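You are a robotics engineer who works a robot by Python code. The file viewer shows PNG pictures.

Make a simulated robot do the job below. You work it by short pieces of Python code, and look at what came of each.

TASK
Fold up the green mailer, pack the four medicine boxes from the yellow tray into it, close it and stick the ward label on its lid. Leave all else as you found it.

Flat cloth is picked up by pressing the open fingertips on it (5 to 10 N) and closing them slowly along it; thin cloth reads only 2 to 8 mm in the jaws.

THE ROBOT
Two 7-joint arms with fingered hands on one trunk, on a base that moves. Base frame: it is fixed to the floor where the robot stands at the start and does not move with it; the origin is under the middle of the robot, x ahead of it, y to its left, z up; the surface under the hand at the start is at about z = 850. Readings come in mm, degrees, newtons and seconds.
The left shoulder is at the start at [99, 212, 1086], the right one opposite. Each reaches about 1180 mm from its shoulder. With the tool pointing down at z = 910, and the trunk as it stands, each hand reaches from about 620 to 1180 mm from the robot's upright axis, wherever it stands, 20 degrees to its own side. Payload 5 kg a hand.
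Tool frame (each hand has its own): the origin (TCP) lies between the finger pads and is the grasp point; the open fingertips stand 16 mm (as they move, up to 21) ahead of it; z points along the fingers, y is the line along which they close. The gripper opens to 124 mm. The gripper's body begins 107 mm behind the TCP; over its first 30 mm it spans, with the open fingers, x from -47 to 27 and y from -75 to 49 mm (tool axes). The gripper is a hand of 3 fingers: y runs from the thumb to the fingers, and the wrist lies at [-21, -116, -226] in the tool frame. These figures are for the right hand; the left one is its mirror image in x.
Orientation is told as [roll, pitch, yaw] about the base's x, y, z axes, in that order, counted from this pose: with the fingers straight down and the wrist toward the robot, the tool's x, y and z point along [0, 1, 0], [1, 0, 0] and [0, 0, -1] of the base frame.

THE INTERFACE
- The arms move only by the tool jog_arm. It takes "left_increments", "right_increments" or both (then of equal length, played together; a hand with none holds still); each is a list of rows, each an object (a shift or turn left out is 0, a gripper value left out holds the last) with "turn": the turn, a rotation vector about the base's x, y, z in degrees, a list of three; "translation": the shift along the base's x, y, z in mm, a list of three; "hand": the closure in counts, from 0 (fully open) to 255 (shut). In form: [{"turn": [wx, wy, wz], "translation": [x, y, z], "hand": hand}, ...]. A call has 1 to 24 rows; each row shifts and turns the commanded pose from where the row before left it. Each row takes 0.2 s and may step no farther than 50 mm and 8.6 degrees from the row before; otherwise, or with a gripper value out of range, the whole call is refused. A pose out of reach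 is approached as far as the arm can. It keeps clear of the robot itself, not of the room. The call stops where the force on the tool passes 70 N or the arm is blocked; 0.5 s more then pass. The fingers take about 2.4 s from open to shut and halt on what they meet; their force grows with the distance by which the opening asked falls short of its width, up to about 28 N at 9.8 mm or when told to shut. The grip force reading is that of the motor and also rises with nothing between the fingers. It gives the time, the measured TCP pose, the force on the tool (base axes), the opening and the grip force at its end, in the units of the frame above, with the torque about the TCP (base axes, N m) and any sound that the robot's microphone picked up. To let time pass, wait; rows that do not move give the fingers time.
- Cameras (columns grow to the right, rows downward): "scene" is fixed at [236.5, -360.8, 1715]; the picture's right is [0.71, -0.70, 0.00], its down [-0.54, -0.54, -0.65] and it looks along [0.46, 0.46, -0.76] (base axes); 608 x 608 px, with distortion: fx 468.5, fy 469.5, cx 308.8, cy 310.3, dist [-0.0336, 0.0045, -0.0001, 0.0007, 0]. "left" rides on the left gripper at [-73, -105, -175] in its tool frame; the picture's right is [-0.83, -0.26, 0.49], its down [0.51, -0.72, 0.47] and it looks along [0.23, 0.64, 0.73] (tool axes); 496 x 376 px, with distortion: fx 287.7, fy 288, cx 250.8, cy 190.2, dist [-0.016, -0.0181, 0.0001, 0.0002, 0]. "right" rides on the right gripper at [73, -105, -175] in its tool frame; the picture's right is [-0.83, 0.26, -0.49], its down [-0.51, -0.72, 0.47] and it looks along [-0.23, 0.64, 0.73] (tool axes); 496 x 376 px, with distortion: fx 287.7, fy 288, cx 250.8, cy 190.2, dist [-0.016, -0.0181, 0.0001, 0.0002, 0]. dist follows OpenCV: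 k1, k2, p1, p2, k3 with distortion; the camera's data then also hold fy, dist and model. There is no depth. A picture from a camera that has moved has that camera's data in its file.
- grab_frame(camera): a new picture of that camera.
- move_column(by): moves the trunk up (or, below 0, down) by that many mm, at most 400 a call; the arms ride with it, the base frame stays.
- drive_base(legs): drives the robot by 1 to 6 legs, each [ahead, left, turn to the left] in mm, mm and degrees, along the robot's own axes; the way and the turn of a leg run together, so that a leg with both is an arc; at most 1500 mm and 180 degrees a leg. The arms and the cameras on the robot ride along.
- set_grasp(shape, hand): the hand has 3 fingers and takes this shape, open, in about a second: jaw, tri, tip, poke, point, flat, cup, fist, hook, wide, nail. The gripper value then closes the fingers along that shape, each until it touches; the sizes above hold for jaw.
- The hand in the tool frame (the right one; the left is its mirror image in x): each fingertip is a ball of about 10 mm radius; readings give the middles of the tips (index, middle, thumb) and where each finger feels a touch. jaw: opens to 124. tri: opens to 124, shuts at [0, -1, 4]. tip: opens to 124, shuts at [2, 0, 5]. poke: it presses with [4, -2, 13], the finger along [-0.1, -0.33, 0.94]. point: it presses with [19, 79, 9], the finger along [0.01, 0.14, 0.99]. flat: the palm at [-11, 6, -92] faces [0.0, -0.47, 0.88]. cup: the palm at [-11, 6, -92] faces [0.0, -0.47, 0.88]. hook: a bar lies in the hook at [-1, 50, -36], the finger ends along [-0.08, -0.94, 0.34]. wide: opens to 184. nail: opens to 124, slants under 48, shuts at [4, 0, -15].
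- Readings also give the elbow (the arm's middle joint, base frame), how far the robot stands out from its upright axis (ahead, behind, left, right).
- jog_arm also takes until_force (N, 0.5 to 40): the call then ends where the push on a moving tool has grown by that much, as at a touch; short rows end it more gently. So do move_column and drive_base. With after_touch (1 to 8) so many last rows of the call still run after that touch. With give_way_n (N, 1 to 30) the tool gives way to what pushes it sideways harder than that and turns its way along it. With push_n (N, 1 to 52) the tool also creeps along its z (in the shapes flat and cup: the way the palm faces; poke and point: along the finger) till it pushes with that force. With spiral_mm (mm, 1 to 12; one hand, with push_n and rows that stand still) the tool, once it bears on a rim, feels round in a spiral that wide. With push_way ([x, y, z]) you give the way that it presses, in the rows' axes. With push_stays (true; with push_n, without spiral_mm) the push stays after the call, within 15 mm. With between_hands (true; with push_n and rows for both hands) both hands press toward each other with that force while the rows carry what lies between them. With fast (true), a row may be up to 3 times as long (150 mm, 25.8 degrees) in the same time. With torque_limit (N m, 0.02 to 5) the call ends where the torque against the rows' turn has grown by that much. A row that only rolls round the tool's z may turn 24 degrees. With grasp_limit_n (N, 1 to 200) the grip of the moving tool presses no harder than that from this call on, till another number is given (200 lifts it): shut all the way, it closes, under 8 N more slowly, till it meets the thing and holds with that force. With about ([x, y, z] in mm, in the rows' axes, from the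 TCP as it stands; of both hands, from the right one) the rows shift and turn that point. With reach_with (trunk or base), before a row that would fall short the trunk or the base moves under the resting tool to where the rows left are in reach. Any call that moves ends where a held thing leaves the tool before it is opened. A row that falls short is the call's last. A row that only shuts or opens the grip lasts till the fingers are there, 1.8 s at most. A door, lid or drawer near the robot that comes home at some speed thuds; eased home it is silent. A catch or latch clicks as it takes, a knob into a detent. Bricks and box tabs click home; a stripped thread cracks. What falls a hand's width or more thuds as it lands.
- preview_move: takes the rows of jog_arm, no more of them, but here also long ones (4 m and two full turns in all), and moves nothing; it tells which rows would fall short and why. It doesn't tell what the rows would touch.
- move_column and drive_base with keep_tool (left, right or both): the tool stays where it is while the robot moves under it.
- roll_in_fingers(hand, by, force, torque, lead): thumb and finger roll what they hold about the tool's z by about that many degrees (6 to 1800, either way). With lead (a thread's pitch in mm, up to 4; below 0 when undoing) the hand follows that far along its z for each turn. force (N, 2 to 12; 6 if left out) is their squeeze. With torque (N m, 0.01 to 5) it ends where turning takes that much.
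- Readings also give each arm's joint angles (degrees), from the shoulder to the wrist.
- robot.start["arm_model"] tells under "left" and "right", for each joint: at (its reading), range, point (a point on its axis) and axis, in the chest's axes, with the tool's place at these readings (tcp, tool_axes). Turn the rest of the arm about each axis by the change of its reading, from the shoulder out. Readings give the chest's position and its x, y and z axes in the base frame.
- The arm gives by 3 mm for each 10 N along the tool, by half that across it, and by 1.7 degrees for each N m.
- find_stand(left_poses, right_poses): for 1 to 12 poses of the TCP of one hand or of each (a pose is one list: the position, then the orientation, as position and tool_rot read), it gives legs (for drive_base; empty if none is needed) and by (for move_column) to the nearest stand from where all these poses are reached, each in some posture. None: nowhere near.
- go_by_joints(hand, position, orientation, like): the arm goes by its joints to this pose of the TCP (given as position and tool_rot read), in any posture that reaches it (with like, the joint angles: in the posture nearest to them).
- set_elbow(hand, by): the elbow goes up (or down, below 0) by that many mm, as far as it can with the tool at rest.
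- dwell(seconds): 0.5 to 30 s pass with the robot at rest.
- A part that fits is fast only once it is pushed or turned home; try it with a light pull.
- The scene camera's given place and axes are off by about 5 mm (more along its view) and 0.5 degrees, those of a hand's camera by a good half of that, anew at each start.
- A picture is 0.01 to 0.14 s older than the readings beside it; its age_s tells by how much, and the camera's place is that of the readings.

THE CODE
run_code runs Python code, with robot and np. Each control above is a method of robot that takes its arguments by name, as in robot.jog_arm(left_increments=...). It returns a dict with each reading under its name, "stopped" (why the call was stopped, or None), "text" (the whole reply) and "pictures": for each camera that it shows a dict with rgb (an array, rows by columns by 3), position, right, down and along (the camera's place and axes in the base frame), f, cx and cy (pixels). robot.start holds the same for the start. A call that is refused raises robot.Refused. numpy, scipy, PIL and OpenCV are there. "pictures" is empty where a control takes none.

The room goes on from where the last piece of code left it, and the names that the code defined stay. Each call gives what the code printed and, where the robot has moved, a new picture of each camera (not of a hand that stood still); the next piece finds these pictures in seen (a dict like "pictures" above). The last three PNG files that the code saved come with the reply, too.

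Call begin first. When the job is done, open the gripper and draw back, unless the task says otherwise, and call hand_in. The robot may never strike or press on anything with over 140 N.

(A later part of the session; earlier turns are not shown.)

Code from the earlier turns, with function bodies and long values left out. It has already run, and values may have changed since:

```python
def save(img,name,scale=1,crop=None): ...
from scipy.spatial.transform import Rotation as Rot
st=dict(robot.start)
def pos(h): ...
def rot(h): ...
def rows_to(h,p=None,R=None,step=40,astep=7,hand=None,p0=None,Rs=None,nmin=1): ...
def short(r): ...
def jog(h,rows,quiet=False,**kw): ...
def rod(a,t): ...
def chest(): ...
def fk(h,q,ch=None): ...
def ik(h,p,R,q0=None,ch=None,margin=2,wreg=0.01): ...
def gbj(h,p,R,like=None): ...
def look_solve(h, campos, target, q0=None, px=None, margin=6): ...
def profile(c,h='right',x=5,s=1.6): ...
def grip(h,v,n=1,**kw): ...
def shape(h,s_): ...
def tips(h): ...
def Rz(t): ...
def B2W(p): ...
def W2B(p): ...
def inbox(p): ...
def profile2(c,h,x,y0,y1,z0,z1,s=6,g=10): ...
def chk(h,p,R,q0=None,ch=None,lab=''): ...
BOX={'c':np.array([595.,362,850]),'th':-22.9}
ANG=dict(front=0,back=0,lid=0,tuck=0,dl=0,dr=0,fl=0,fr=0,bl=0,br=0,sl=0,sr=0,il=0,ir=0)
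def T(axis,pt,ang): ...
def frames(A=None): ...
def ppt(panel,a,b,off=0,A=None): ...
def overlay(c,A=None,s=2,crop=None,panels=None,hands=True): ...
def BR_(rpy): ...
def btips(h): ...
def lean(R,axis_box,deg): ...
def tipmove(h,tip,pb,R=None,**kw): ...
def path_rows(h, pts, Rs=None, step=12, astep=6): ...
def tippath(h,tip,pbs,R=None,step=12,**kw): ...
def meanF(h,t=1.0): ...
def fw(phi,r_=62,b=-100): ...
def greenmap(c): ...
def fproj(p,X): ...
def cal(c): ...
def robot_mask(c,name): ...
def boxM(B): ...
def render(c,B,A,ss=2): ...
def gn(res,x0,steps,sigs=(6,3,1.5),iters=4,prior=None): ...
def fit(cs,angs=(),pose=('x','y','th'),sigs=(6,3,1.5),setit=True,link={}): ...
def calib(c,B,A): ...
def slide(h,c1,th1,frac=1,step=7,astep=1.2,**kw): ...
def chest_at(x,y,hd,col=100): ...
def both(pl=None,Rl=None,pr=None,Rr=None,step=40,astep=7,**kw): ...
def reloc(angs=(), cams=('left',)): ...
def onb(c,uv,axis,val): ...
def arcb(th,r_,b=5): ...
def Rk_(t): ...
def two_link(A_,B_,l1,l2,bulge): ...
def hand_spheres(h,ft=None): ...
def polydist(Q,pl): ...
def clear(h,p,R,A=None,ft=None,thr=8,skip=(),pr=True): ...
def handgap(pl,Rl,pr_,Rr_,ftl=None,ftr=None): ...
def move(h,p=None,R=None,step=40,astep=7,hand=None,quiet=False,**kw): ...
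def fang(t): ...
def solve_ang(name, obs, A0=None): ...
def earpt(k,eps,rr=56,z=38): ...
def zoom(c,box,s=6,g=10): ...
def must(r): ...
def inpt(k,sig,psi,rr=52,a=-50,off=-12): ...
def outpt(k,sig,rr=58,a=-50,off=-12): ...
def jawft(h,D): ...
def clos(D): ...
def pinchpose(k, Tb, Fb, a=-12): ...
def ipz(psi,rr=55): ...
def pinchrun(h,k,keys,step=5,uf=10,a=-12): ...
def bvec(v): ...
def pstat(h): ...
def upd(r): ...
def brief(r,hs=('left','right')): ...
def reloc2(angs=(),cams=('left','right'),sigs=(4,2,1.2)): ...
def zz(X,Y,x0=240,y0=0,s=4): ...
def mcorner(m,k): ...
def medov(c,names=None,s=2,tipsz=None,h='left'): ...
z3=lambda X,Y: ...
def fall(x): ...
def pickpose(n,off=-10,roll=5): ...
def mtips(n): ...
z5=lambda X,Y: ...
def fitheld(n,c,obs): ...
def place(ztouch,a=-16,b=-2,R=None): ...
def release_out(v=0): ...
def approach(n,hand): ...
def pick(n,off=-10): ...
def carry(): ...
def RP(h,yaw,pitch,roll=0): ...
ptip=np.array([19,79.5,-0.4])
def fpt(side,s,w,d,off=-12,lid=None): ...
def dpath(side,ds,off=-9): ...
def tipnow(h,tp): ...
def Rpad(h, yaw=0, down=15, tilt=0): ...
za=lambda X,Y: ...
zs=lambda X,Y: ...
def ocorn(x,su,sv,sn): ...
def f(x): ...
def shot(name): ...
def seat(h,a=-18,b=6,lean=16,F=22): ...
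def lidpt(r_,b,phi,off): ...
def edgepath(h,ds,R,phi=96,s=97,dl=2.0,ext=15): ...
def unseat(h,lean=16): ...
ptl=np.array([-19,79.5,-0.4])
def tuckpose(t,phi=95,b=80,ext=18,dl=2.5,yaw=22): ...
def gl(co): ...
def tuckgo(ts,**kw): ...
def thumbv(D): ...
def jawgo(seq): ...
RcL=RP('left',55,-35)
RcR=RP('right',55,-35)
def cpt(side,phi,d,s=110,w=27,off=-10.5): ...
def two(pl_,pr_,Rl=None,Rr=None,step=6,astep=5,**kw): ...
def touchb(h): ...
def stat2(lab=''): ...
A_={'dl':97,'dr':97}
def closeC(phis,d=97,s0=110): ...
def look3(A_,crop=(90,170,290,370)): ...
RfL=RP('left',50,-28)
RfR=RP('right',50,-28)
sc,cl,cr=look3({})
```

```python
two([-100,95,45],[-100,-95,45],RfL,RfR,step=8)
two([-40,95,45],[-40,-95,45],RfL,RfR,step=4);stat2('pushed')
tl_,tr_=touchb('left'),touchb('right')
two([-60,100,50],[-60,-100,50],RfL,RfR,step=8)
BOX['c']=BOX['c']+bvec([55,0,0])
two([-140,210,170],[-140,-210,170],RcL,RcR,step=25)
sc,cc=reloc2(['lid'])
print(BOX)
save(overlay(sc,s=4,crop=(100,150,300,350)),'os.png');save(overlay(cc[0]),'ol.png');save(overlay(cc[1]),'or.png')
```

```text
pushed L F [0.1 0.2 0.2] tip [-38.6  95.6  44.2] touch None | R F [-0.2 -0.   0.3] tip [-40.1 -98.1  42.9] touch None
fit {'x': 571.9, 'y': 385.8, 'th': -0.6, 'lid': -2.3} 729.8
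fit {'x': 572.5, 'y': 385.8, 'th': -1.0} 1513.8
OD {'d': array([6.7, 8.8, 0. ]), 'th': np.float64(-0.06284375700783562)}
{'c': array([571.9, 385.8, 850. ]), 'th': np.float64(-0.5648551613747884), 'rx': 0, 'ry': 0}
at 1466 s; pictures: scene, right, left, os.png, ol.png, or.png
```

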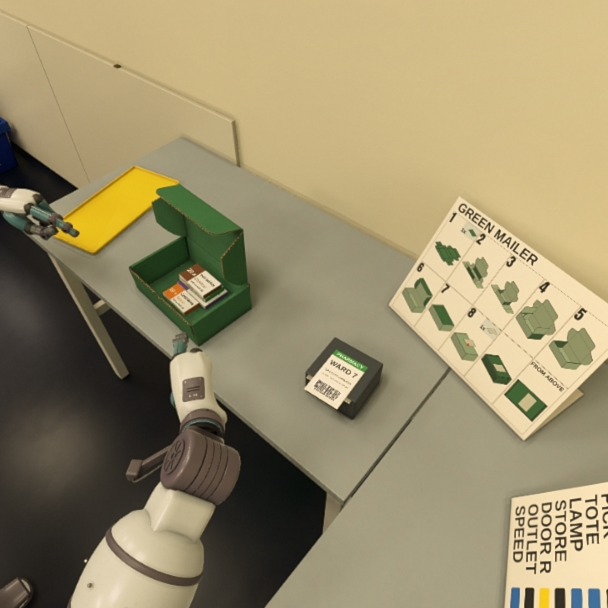

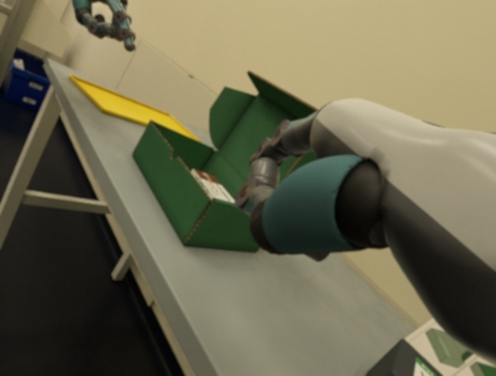

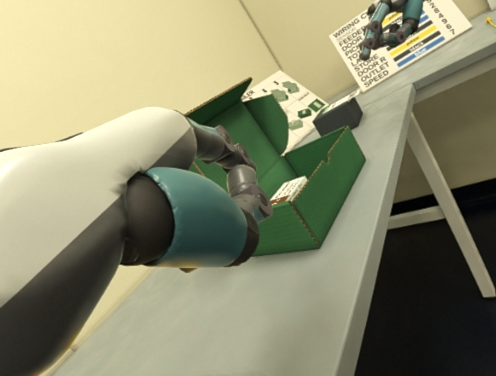

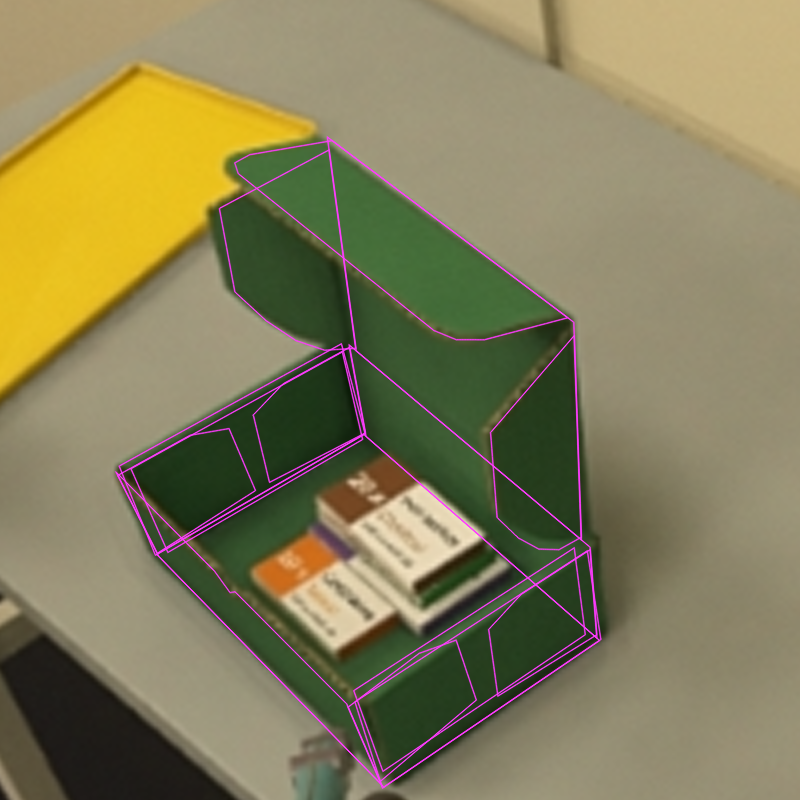

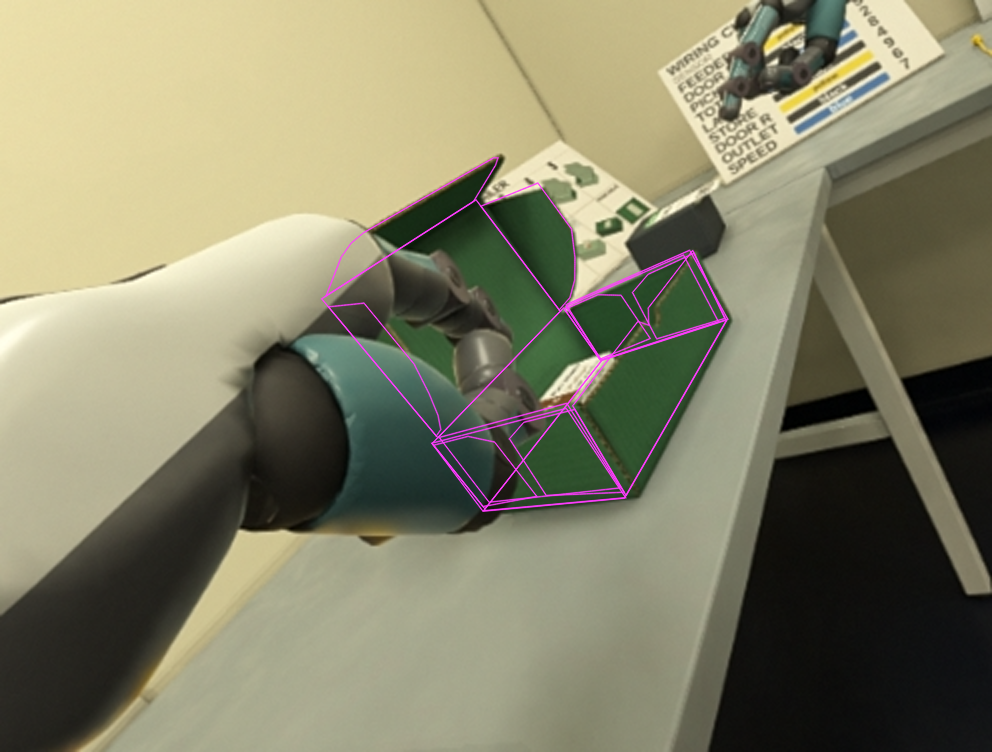

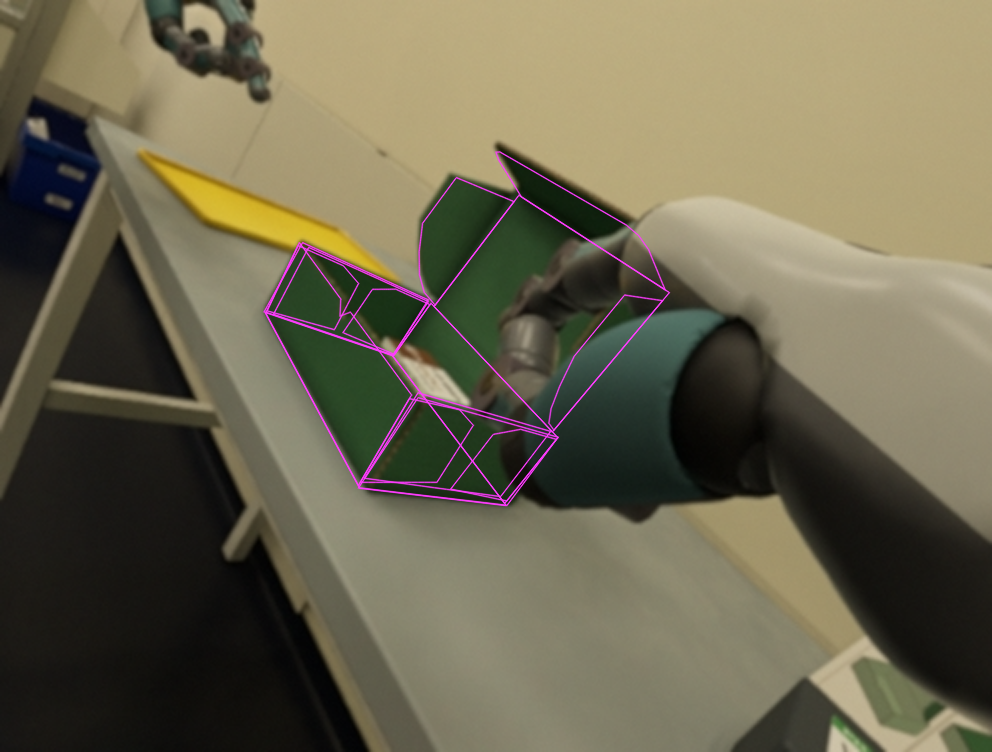

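```python
BOX['c'][:2]=[571.5,386.3];BOX['th']=0.2;ANG['lid']=-1.5
def lidax(phi):
    H=ppt('back',156,0,0);u=np.array([-np.cos(np.radians(phi)),0,np.sin(np.radians(phi))]);n=np.array([u[2],0,-u[0]]);return H,u,n
def jft(h,D):
    sx=1 if h=='right' else -1
    return np.array([[sx*8.7,D/2-1,5.3],[-sx*15.5,D/2-1.3,5],[0,-D/2-1.2,3.7]])
def corner(h,phi,s,bt=123.5,D=66,nof=11.5,k=0.8,ft=None,yaw=45,pit=-15):
    sg=1 if h=='left' else -1;H,u,n=lidax(phi)
    Rb=Rot.from_euler('y',-k*(93-phi),degrees=True).as_matrix()@Rz(BOX['th']).T@RP(h,yaw,pit)
    ft=jft(h,D) if ft is None else ft
    i_,t_=Rb@ft[0],Rb@ft[2]
    x=np.linalg.solve(np.array([[0,1,0],u,n]),[sg*bt-t_[1],s+H@u-t_@u,nof+H@n-i_@n])
    info=dict(w=-(x+t_-H)@n,si=(x+i_-H)@u,bi=(x+i_)[1],zt=(x+t_)[2])
    return B2W(x),Rz(BOX['th'])@Rb,{k_:round(v) for k_,v in info.items()}
for base in (None,(-240,363,2.2)):
    ch=None if base is None else chest_at(*base,col=180)
    ql=[75,45,-45,85,95,-70,-40];qr=ql
    for phi,s in ((95,112),(75,100),(55,88),(40,86),(30,86)):
        A_={'lid':180-ANG['back']-phi,'dl':97,'dr':97}
        P,R,inf=corner('left',phi,s);print(phi,inf)
        ql=chk('left',P,R,q0=ql,ch=ch)
        if base is None: clear('left',P,R,A=A_,ft=jft('left',66),thr=10)
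        P2,R2,inf=corner('right',phi,s);qr=chk('right',P2,R2,q0=qr,ch=ch)
        if base is None: print(handgap(P,R,P2,R2,jft('left',66),jft('right',66)))
```

```text
95 {'w': 27, 'si': 130, 'bi': 72, 'zt': 192}
 left [ 661.   487.4 1054.1] [ -1.2 -13.9 -44.5] q [ 94.  25. -49.  63.  77. -60. -23.] err 0.0 0.0 elb [ 158.  768. 1131.] wr [ 560.  623. 1245.]
left [ 90. 101. 204.] {'lid:indexT': -4, 'tuck:indexT': -4, 'dl:thumbT': -1}
 right [ 661.7  285.8 1054.1] [  1.2 -13.9  44.9] q [ 93.  27. -49.  67.  74. -60. -17.] err 0.0 0.0 elb [ 175.  -29. 1123.] wr [ 562.  150. 1245.]
(123, 'indexT', 'indexT')
75 {'w': 28, 'si': 115, 'bi': 72, 'zt': 168}
 left [ 620.9  487.3 1035.4] [ 11.2 -24.9 -48.6] q [ 83.  33. -47.  83.  67. -46. -19.] err 0.0 0.0 elb [  98.  826. 1068.] wr [ 472.  622. 1191.]
left [ 50. 101. 185.] {'lid:indexT': -3, 'lid:index': 2, 'tuck:indexT': -3, 'tuck:index': 2, 'dl:thumbT': -1}
 right [ 621.6  285.7 1035.4] [-11.2 -24.9  49. ] q [ 82.  34. -46.  86.  61. -46. -13.] err 0.0 0.0 elb [ 120.  -85. 1063.] wr [ 473.  150. 1191.]
(123, 'indexT', 'indexT')
55 {'w': 29, 'si': 100, 'bi': 72, 'zt': 134}
 left [ 594.   487.2 1006. ] [ 25.8 -34.7 -55.9] q [ 72.  36. -43.  93.  55. -31. -21.] err 0.0 0.0 elb [  41.  847. 1010.] wr [ 408.  622. 1115.]
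left [ 23. 101. 156.] {'lid:indexT': -1, 'lid:index': -3, 'tuck:indexT': -1, 'tuck:index': -3, 'tuck:thumb': 10, 'dl:thumbT': -1}
 right [ 594.7  285.6 1006. ] [-25.8 -34.7  56.3] q [ 70.  36. -42.  95.  46. -32. -13.] err 0.0 0.0 elb [  64. -104. 1001.] wr [ 409.  149. 1115.]
(123, 'indexT', 'indexT')
40 {'w': 30, 'si': 96, 'bi': 72, 'zt': 111}
 left [578.4 487.1 985.4] [ 38.9 -40.7 -64. ] q [ 64.  37. -41.  96.  47. -18. -25.] err 0.0 0.0 elb [  2. 848. 971.] wr [ 374.  622. 1053.]
left [  7. 101. 135.] {'lid:indexT': 0, 'lid:index': -1, 'tuck:indexT': 2, 'tuck:index': -1, 'tuck:thumb': 10, 'dl:thumbT': 0}
 right [579.1 285.5 985.4] [-38.9 -40.7  64.4] q [ 61.  35. -38.  98.  36. -21. -16.] err 0.0 0.0 elb [ 22. -99. 955.] wr [ 375.  149. 1053.]
(123, 'indexT', 'indexT')
30 {'w': 30, 'si': 95, 'bi': 72, 'zt': 95}
 left [570.4 487.1 970.8] [ 48.9 -43.7 -70.7] q [ 60.  36. -41.  96.  44.  -8. -28.] err 0.0 0.0 elb [-19. 847. 952.] wr [ 358.  622. 1009.]
left [ -1. 101. 121.] {'lid:indexT': 0, 'lid:index': 1, 'tuck:indexT': 5, 'tuck:index': 1, 'tuck:thumb': 10, 'dl:thumbT': 0, 'sl:thumbT': 3, 'il:thumbT': 4}
 right [571.1 285.5 970.8] [-48.9 -43.7  71.1] q [ 56.  34. -36.  98.  31. -12. -20.] err 0.0 0.0 elb [ -3. -92. 929.] wr [ 360.  149. 1009.]
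(123, 'indexT', 'indexT')
95 {'w': 27, 'si': 130, 'bi': 72, 'zt': 192}
 left [ 661.   487.4 1054.1] [ -1.2 -13.9 -44.5] q [ 89.  32. -46.  82.  72. -63. -12.] err 0.0 0.0 elb [ 196.  823. 1091.] wr [ 560.  623. 1245.]
 right [ 661.7  285.8 1054.1] [  1.2 -13.9  44.9] q [ 87.  34. -45.  85.  69. -63.  -7.] err 0.0 0.0 elb [ 218.  -78. 1084.] wr [ 562.  150. 1245.]
75 {'w': 28, 'si': 115, 'bi': 72, 'zt': 168}
 left [ 620.9  487.3 1035.4] [ 11.2 -24.9 -48.6] q [ 78.  38. -43.  98.  60. -50.  -9.] err 0.0 0.0 elb [ 134.  866. 1039.] wr [ 472.  622. 1191.]
 right [ 621.6  285.7 1035.4] [-11.2 -24.9  49. ] q [ 76.  40. -42. 101.  56. -50.  -4.] err 0.0 0.0 elb [ 159. -121. 1035.] wr [ 473.  150. 1191.]
55 {'w': 29, 'si': 100, 'bi': 72, 'zt': 134}
 left [ 594.   487.2 1006. ] [ 25.8 -34.7 -55.9] q [ 65.  40. -39. 107.  46. -35. -11.] err 0.0 0.0 elb [ 72. 879. 983.] wr [ 408.  622. 1115.]
 right [ 594.7  285.6 1006. ] [-25.8 -34.7  56.3] q [ 63.  41. -37. 109.  39. -37.  -4.] err 0.0 0.0 elb [  97. -133.  976.] wr [ 409.  149. 1115.]
40 {'w': 30, 'si': 96, 'bi': 72, 'zt': 111}
 left [578.4 487.1 985.4] [ 38.9 -40.7 -64. ] q [ 55.  39. -36. 109.  36. -23. -15.] err 0.0 0.0 elb [ 26. 872. 941.] wr [ 374.  622. 1053.]
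 right [579.1 285.5 985.4] [-38.9 -40.7  64.4] q [ 53.  39. -33. 112.  27. -25.  -8.] err 0.0 0.0 elb [  49. -123.  930.] wr [ 375.  149. 1053.]
30 {'w': 30, 'si': 95, 'bi': 72, 'zt': 95}
 left [570.4 487.1 970.8] [ 48.9 -43.7 -70.7] q [ 50.  38. -34. 109.  31. -14. -18.] err 0.0 0.0 elb [ -2. 863. 917.] wr [ 358.  622. 1009.]
 right [571.1 285.5 970.8] [-48.9 -43.7  71.1] q [ 47.  37. -30. 111.  21. -17. -11.] err 0.0 0.0 elb [  17. -110.  902.] wr [ 360.  149. 1009.]
at 1466 s; pictures: none, as the robot has not moved
```

```python
def twoP(PL,RL,PR,RR,step=6,astep=5,**kw):
    a=rows_to('left',PL,RL,step,astep);b=rows_to('right',PR,RR,step,astep);n=max(len(a),len(b))
    a=rows_to('left',PL,RL,step,astep,nmin=n);b=rows_to('right',PR,RR,step,astep,nmin=n)
    for i in range(0,n,24):
        r=upd(robot.jog_arm(left_increments=a[i:i+24],right_increments=b[i:i+24],**kw))
        if r['stopped'] or short(r): brief(r);raise RuntimeError('stopped')
    return r
two([-60,250,280],[-60,-250,280],RP('left',50,-22),RP('right',50,-22),step=30)
shape('left','jaw');shape('right','jaw')
cv=int(clos(66));upd(robot.jog_arm(left_increments=[{'hand':cv}]*3,right_increments=[{'hand':cv}]*3,grasp_limit_n=200));upd(robot.dwell(seconds=.6))
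FTS={h:np.array(st[h+'_fingertips']) for h in ('left','right')};print(FTS)
def cgo(phi,s,bt,nof,step=4,db=0,**kw):
    PL,RL,inf=corner('left',phi,s,bt+db,nof=nof,k=0.6,ft=FTS['left']);PR,RR,_=corner('right',phi,s,bt-db,nof=nof,k=0.6,ft=FTS['right'])
    twoP(PL,RL,PR,RR,step=step,**kw);return inf
def stat3(lab=''):
    r=upd(robot.dwell(seconds=.6));Rb=Rz(BOX['th'])
    for h in ('left','right'):
        t=st.get(h+'_touch') or [None]*3
        print(lab,h,'F',np.array(r[h+'_mean force'])@Rb,'thumb',btips(h)[2].round(1),'touch',[None if x is None else W2B(pos(h)+rot(h)@np.array(x)).round().tolist() for x in t])
cgo(95,215,150,35,step=25)
cgo(95,114,146,28,step=12);stat3('down')
print(cgo(95,113,134,18));stat3(134)
for bt in (128,124): cgo(95,112,bt,16,step=2);stat3(bt)
sc,cl,cr=look3({'dl':95,'dr':95},crop=(100,150,300,350))
```

```text
{'left': array([[ -8.2,  31.7,   5. ],
       [ 16.3,  31.5,   5.4],
       [ -0.2, -33.5,   3.8]]), 'right': array([[  8.3,  32.4,   4.4],
       [-15.6,  32.4,   4.6],
       [  0.5, -33.7,   4.4]])}
down left F [-0.  -0.1 -0.6] thumb [ 84.5 147.1 192.9] touch [None, None, None]
down right F [ 0.   0.2 -0.2] thumb [  83.  -146.1  194.2] touch [None, None, None]
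{'w': 20, 'si': 131, 'bi': 84, 'zt': 193}
134 left F [0.1 0.2 0. ] thumb [ 73.1 134.3 192. ] touch [None, None, None]
134 right F [-0.3  0.1  0. ] thumb [  72.8 -134.5  192. ] touch [None, None, None]
128 left F [ 0.3  0.9 -0. ] thumb [ 71.9 129.  193.4] touch [None, None, [70.0, 119.0, 194.0]]
128 right F [-0.1 -1.2 -0.1] thumb [  71.5 -130.   192.3] touch [None, None, [71.0, -120.0, 193.0]]
124 left F [-0.2  2.4  1.3] thumb [ 72.3 124.2 190.6] touch [None, None, [71.0, 115.0, 191.0]]
124 right F [-0.4 -2.8 -0. ] thumb [  71.4 -123.8  191.3] touch [None, None, [73.0, -115.0, 191.0]]
at 1486 s; pictures: scene, right, left, os.png, ol.png, or.png
```

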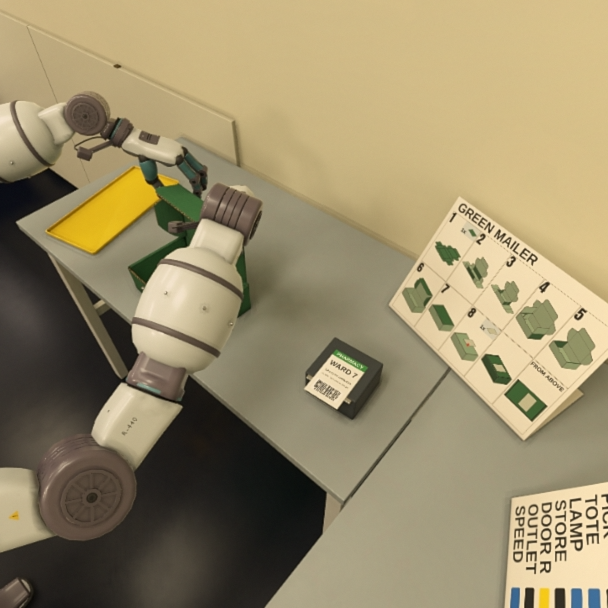

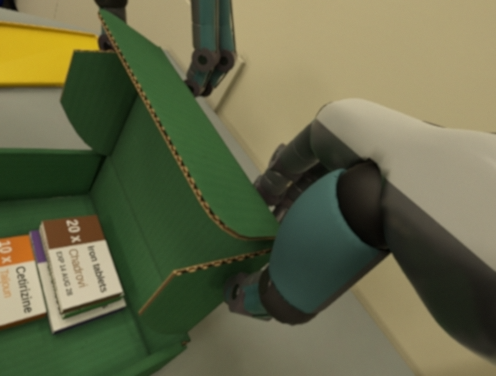

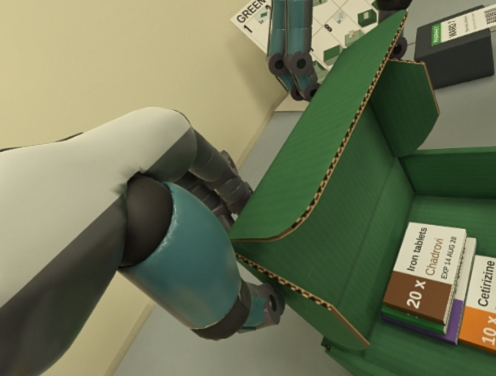

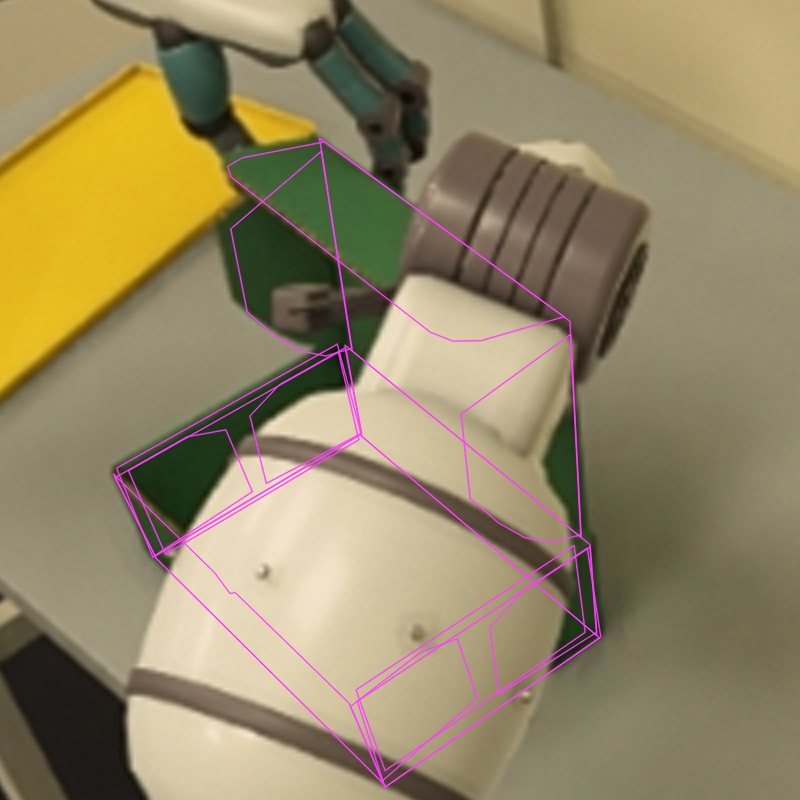

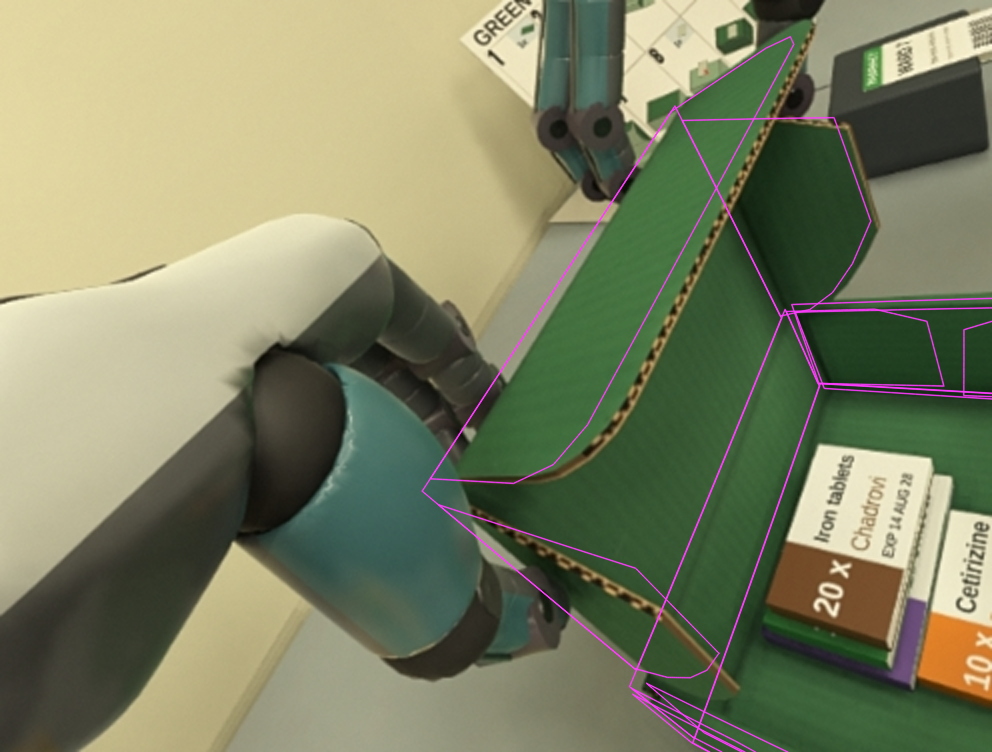

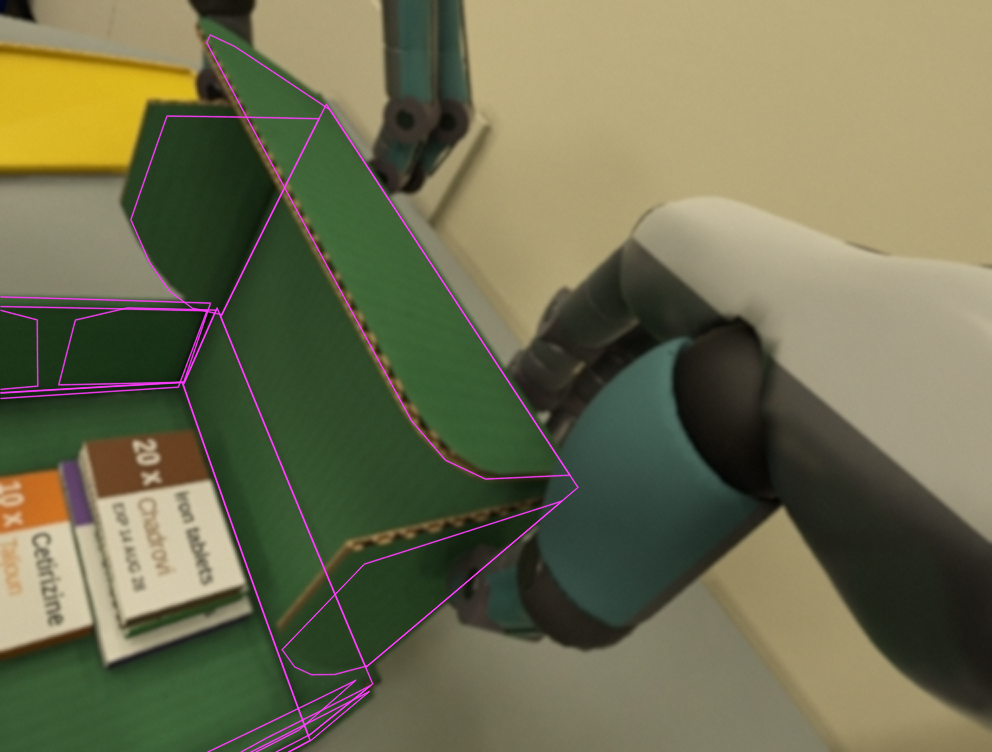

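```python
def sC(phi): return np.interp(phi,[30,55,75,95],[90,90,100,112])
cgo(94,111.5,122.8,13,step=2)
for phi in (89,84,79,75): cgo(phi,sC(phi),122.8,11.5,step=3)
stat3(75)
sc,cl,cr=look3({'dl':97,'dr':97,'lid':180-ANG['back']-75},crop=(100,150,300,350))
```

```text
75 left F [0.3 0.8 0.7] thumb [ 30.7 124.8 167.2] touch [None, None, [31.0, 115.0, 166.0]]
75 right F [ 0.6 -1.6 -0. ] thumb [  28.5 -123.6  167.3] touch [[57.0, -73.0, 189.0], None, [31.0, -115.0, 168.0]]
at 1493 s; pictures: scene, right, left, os.png, ol.png, or.png
```

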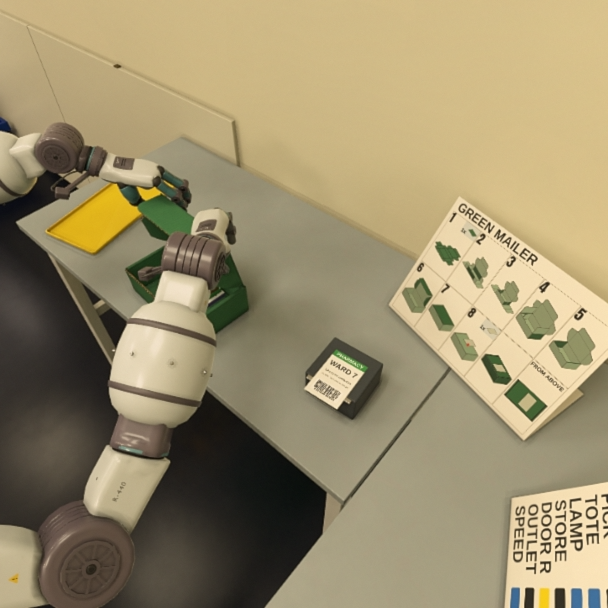

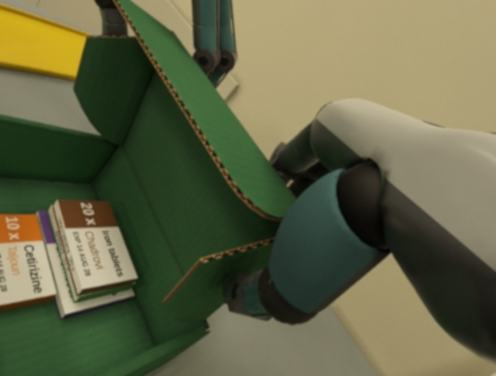

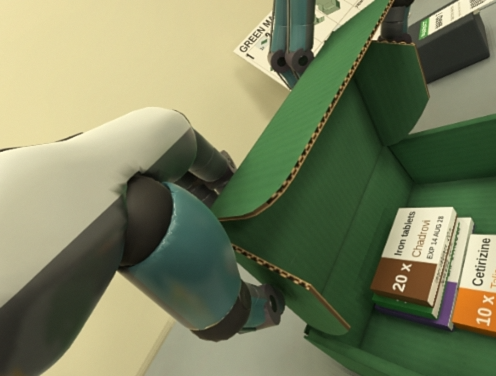

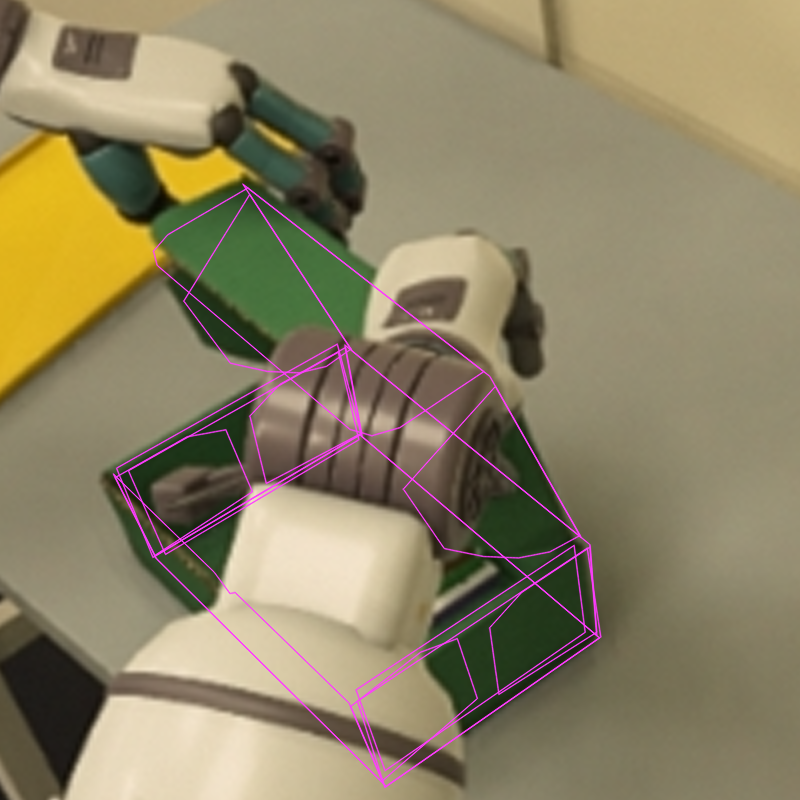

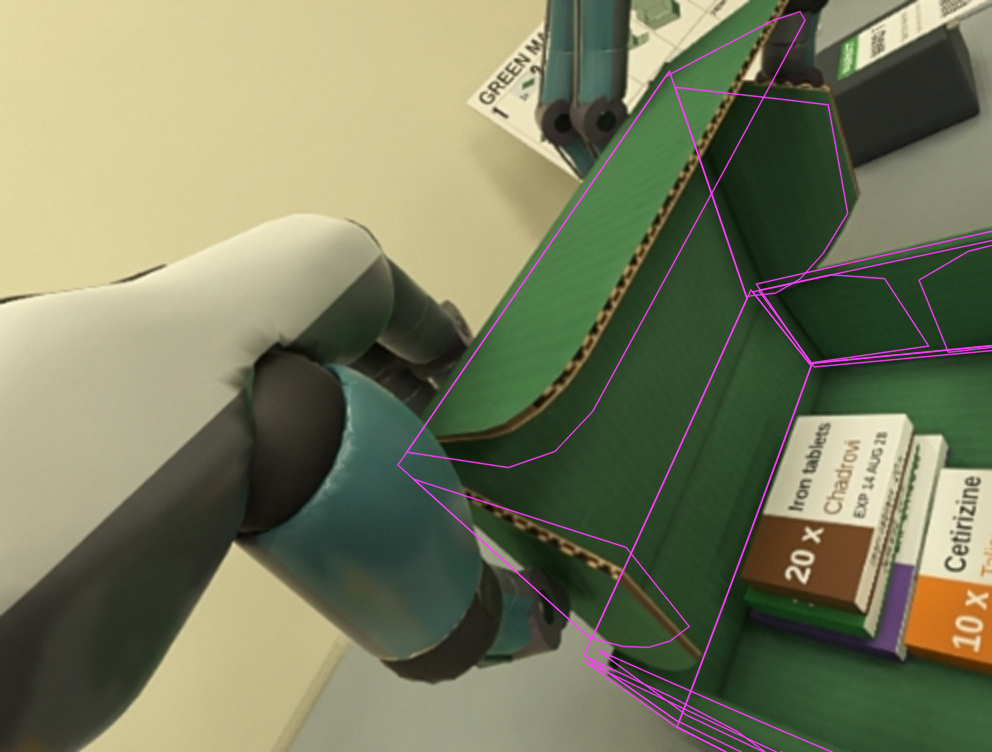

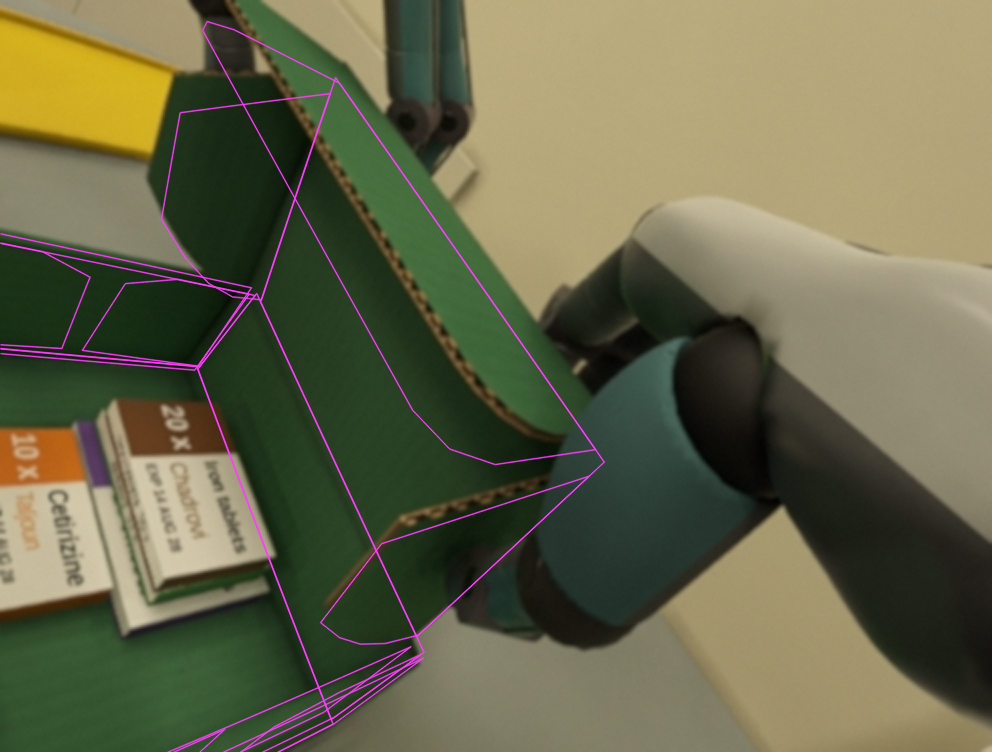

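```python
BOX['c']=BOX['c']+bvec([-8,0,0]);ANG.update(lid=180-ANG['back']-79,dl=93,dr=93)
B_,A_=fit([cl,cr,sc],['lid'],pose=('x','th'),sigs=(4,2),setit=False)
cgo(78,100,121.5,11.5,step=2);stat3(78)
for phi in (73,68): cgo(phi,sC(phi)-1.5,121.5,11.5,step=3)
stat3(68)
for phi in (64,60): cgo(phi,sC(phi)-1.5,121.5,11.5,step=3)
stat3(60)
sc,cl,cr=look3({'dl':95,'dr':95,'lid':180-ANG['back']-60},crop=(100,170,300,370))
```

```text
fit {'x': 560.2, 'th': 0.6, 'lid': 12.8} 2995.8
78 left F [0.  2.1 0.5] thumb [ 35.6 121.5 170.4] touch [None, None, [36.0, 113.0, 170.0]]
78 right F [ 0.5 -2.7 -1. ] thumb [  32.7 -123.4  171.5] touch [[54.0, -66.0, 233.0], None, [35.0, -114.0, 171.0]]
68 left F [-1.1  2.5  0.3] thumb [ 21.2 120.1 153.9] touch [None, None, [21.0, 110.0, 155.0]]
68 right F [ 0.9 -1.8  2.2] thumb [  20.1 -121.9  156.3] touch [[29.0, -67.0, 228.0], None, [22.0, -112.0, 156.0]]
60 left F [-0.5  1.9  0.7] thumb [ 13.5 120.  140.9] touch [None, None, [12.0, 111.0, 140.0]]
60 right F [-0.1 -1.9  3.2] thumb [  11.3 -122.3  140.7] touch [[10.0, -70.0, 220.0], None, [14.0, -113.0, 143.0]]
at 1501 s; pictures: scene, right, left, os.png, ol.png, or.png
```

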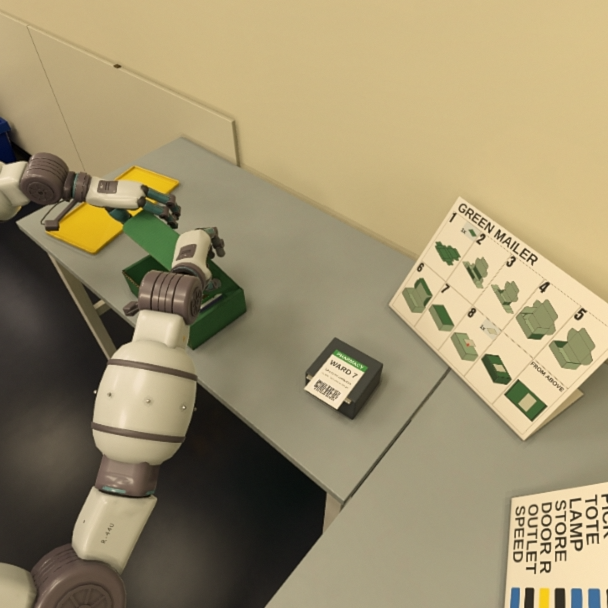

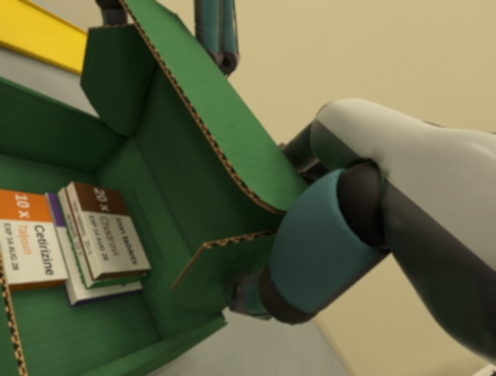

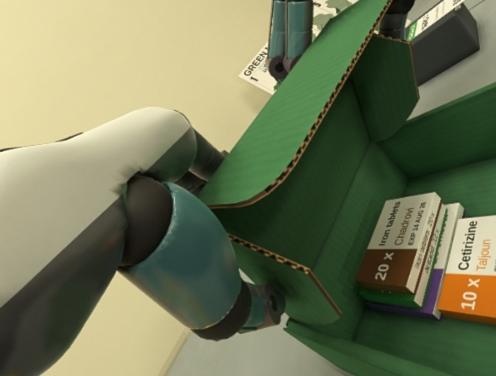

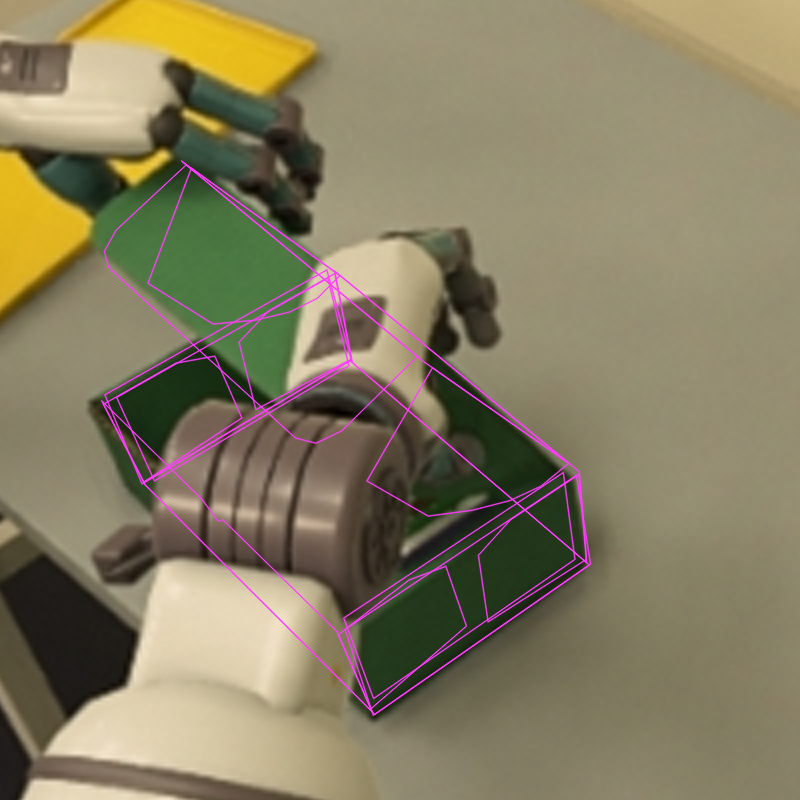

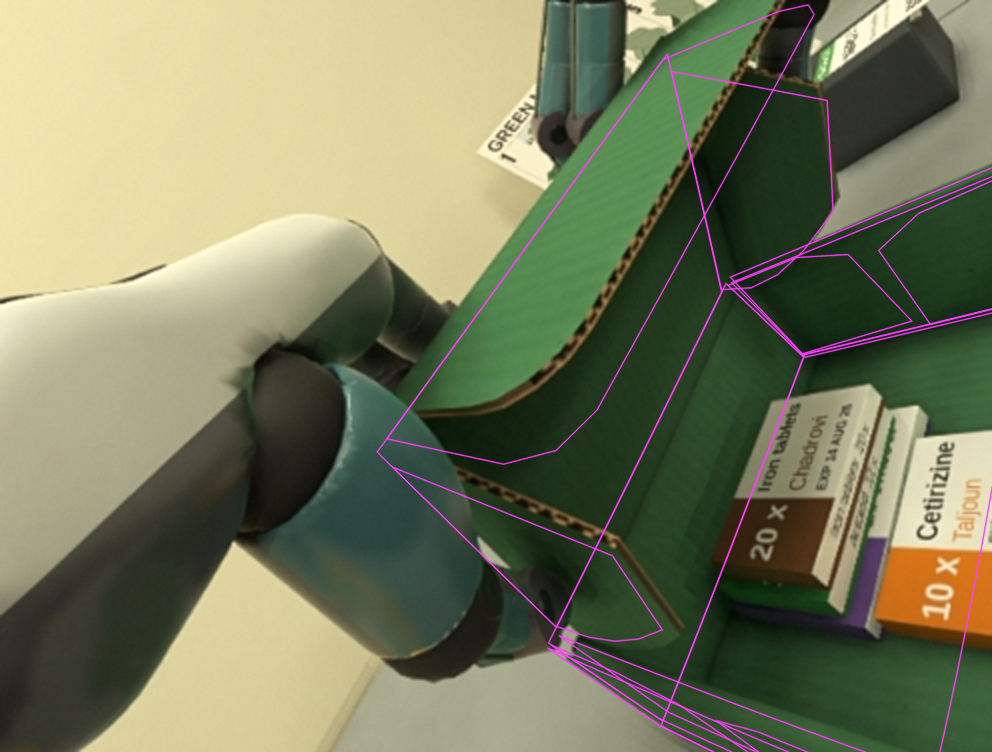

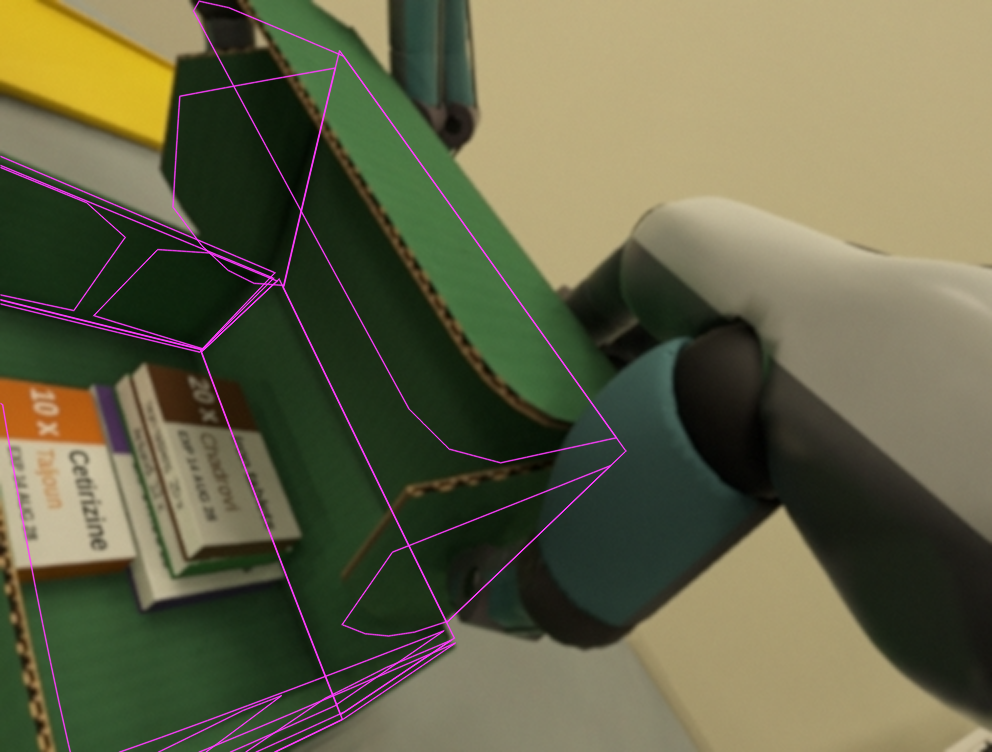

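```python
BOX['c']=BOX['c']+bvec([-7,0,0])
for phi,s_ in ((60,95),(55,94),(50,94)): cgo(phi,s_,122,11.5,step=3)
stat3(50)
for phi,s_ in ((46,95),(42,96),(38,97)): cgo(phi,s_,123,11.5,step=3)
stat3(38)
sc,cl,cr=look3({'dl':93,'dr':93,'lid':180-ANG['back']-38},crop=(100,190,300,390))
```

```text
50 left F [-0.8  2.3  0.7] thumb [  0.2 121.5 129.3] touch [None, None, [1.0, 112.0, 130.0]]
50 right F [ 0.7 -0.8  1.6] thumb [  -1.7 -124.7  132.1] touch [[-15.0, -74.0, 211.0], None, [0.0, -115.0, 133.0]]
38 left F [0.5 0.4 0.1] thumb [-13.3 123.7 116.4] touch [None, None, [-13.0, 114.0, 116.0]]
38 right F [ 0.7 -0.4  0.9] thumb [ -12.7 -123.7  114.4] touch [[7.0, -73.0, 144.0], None, [-11.0, -114.0, 115.0]]
at 1510 s; pictures: scene, right, left, os.png, ol.png, or.png
```

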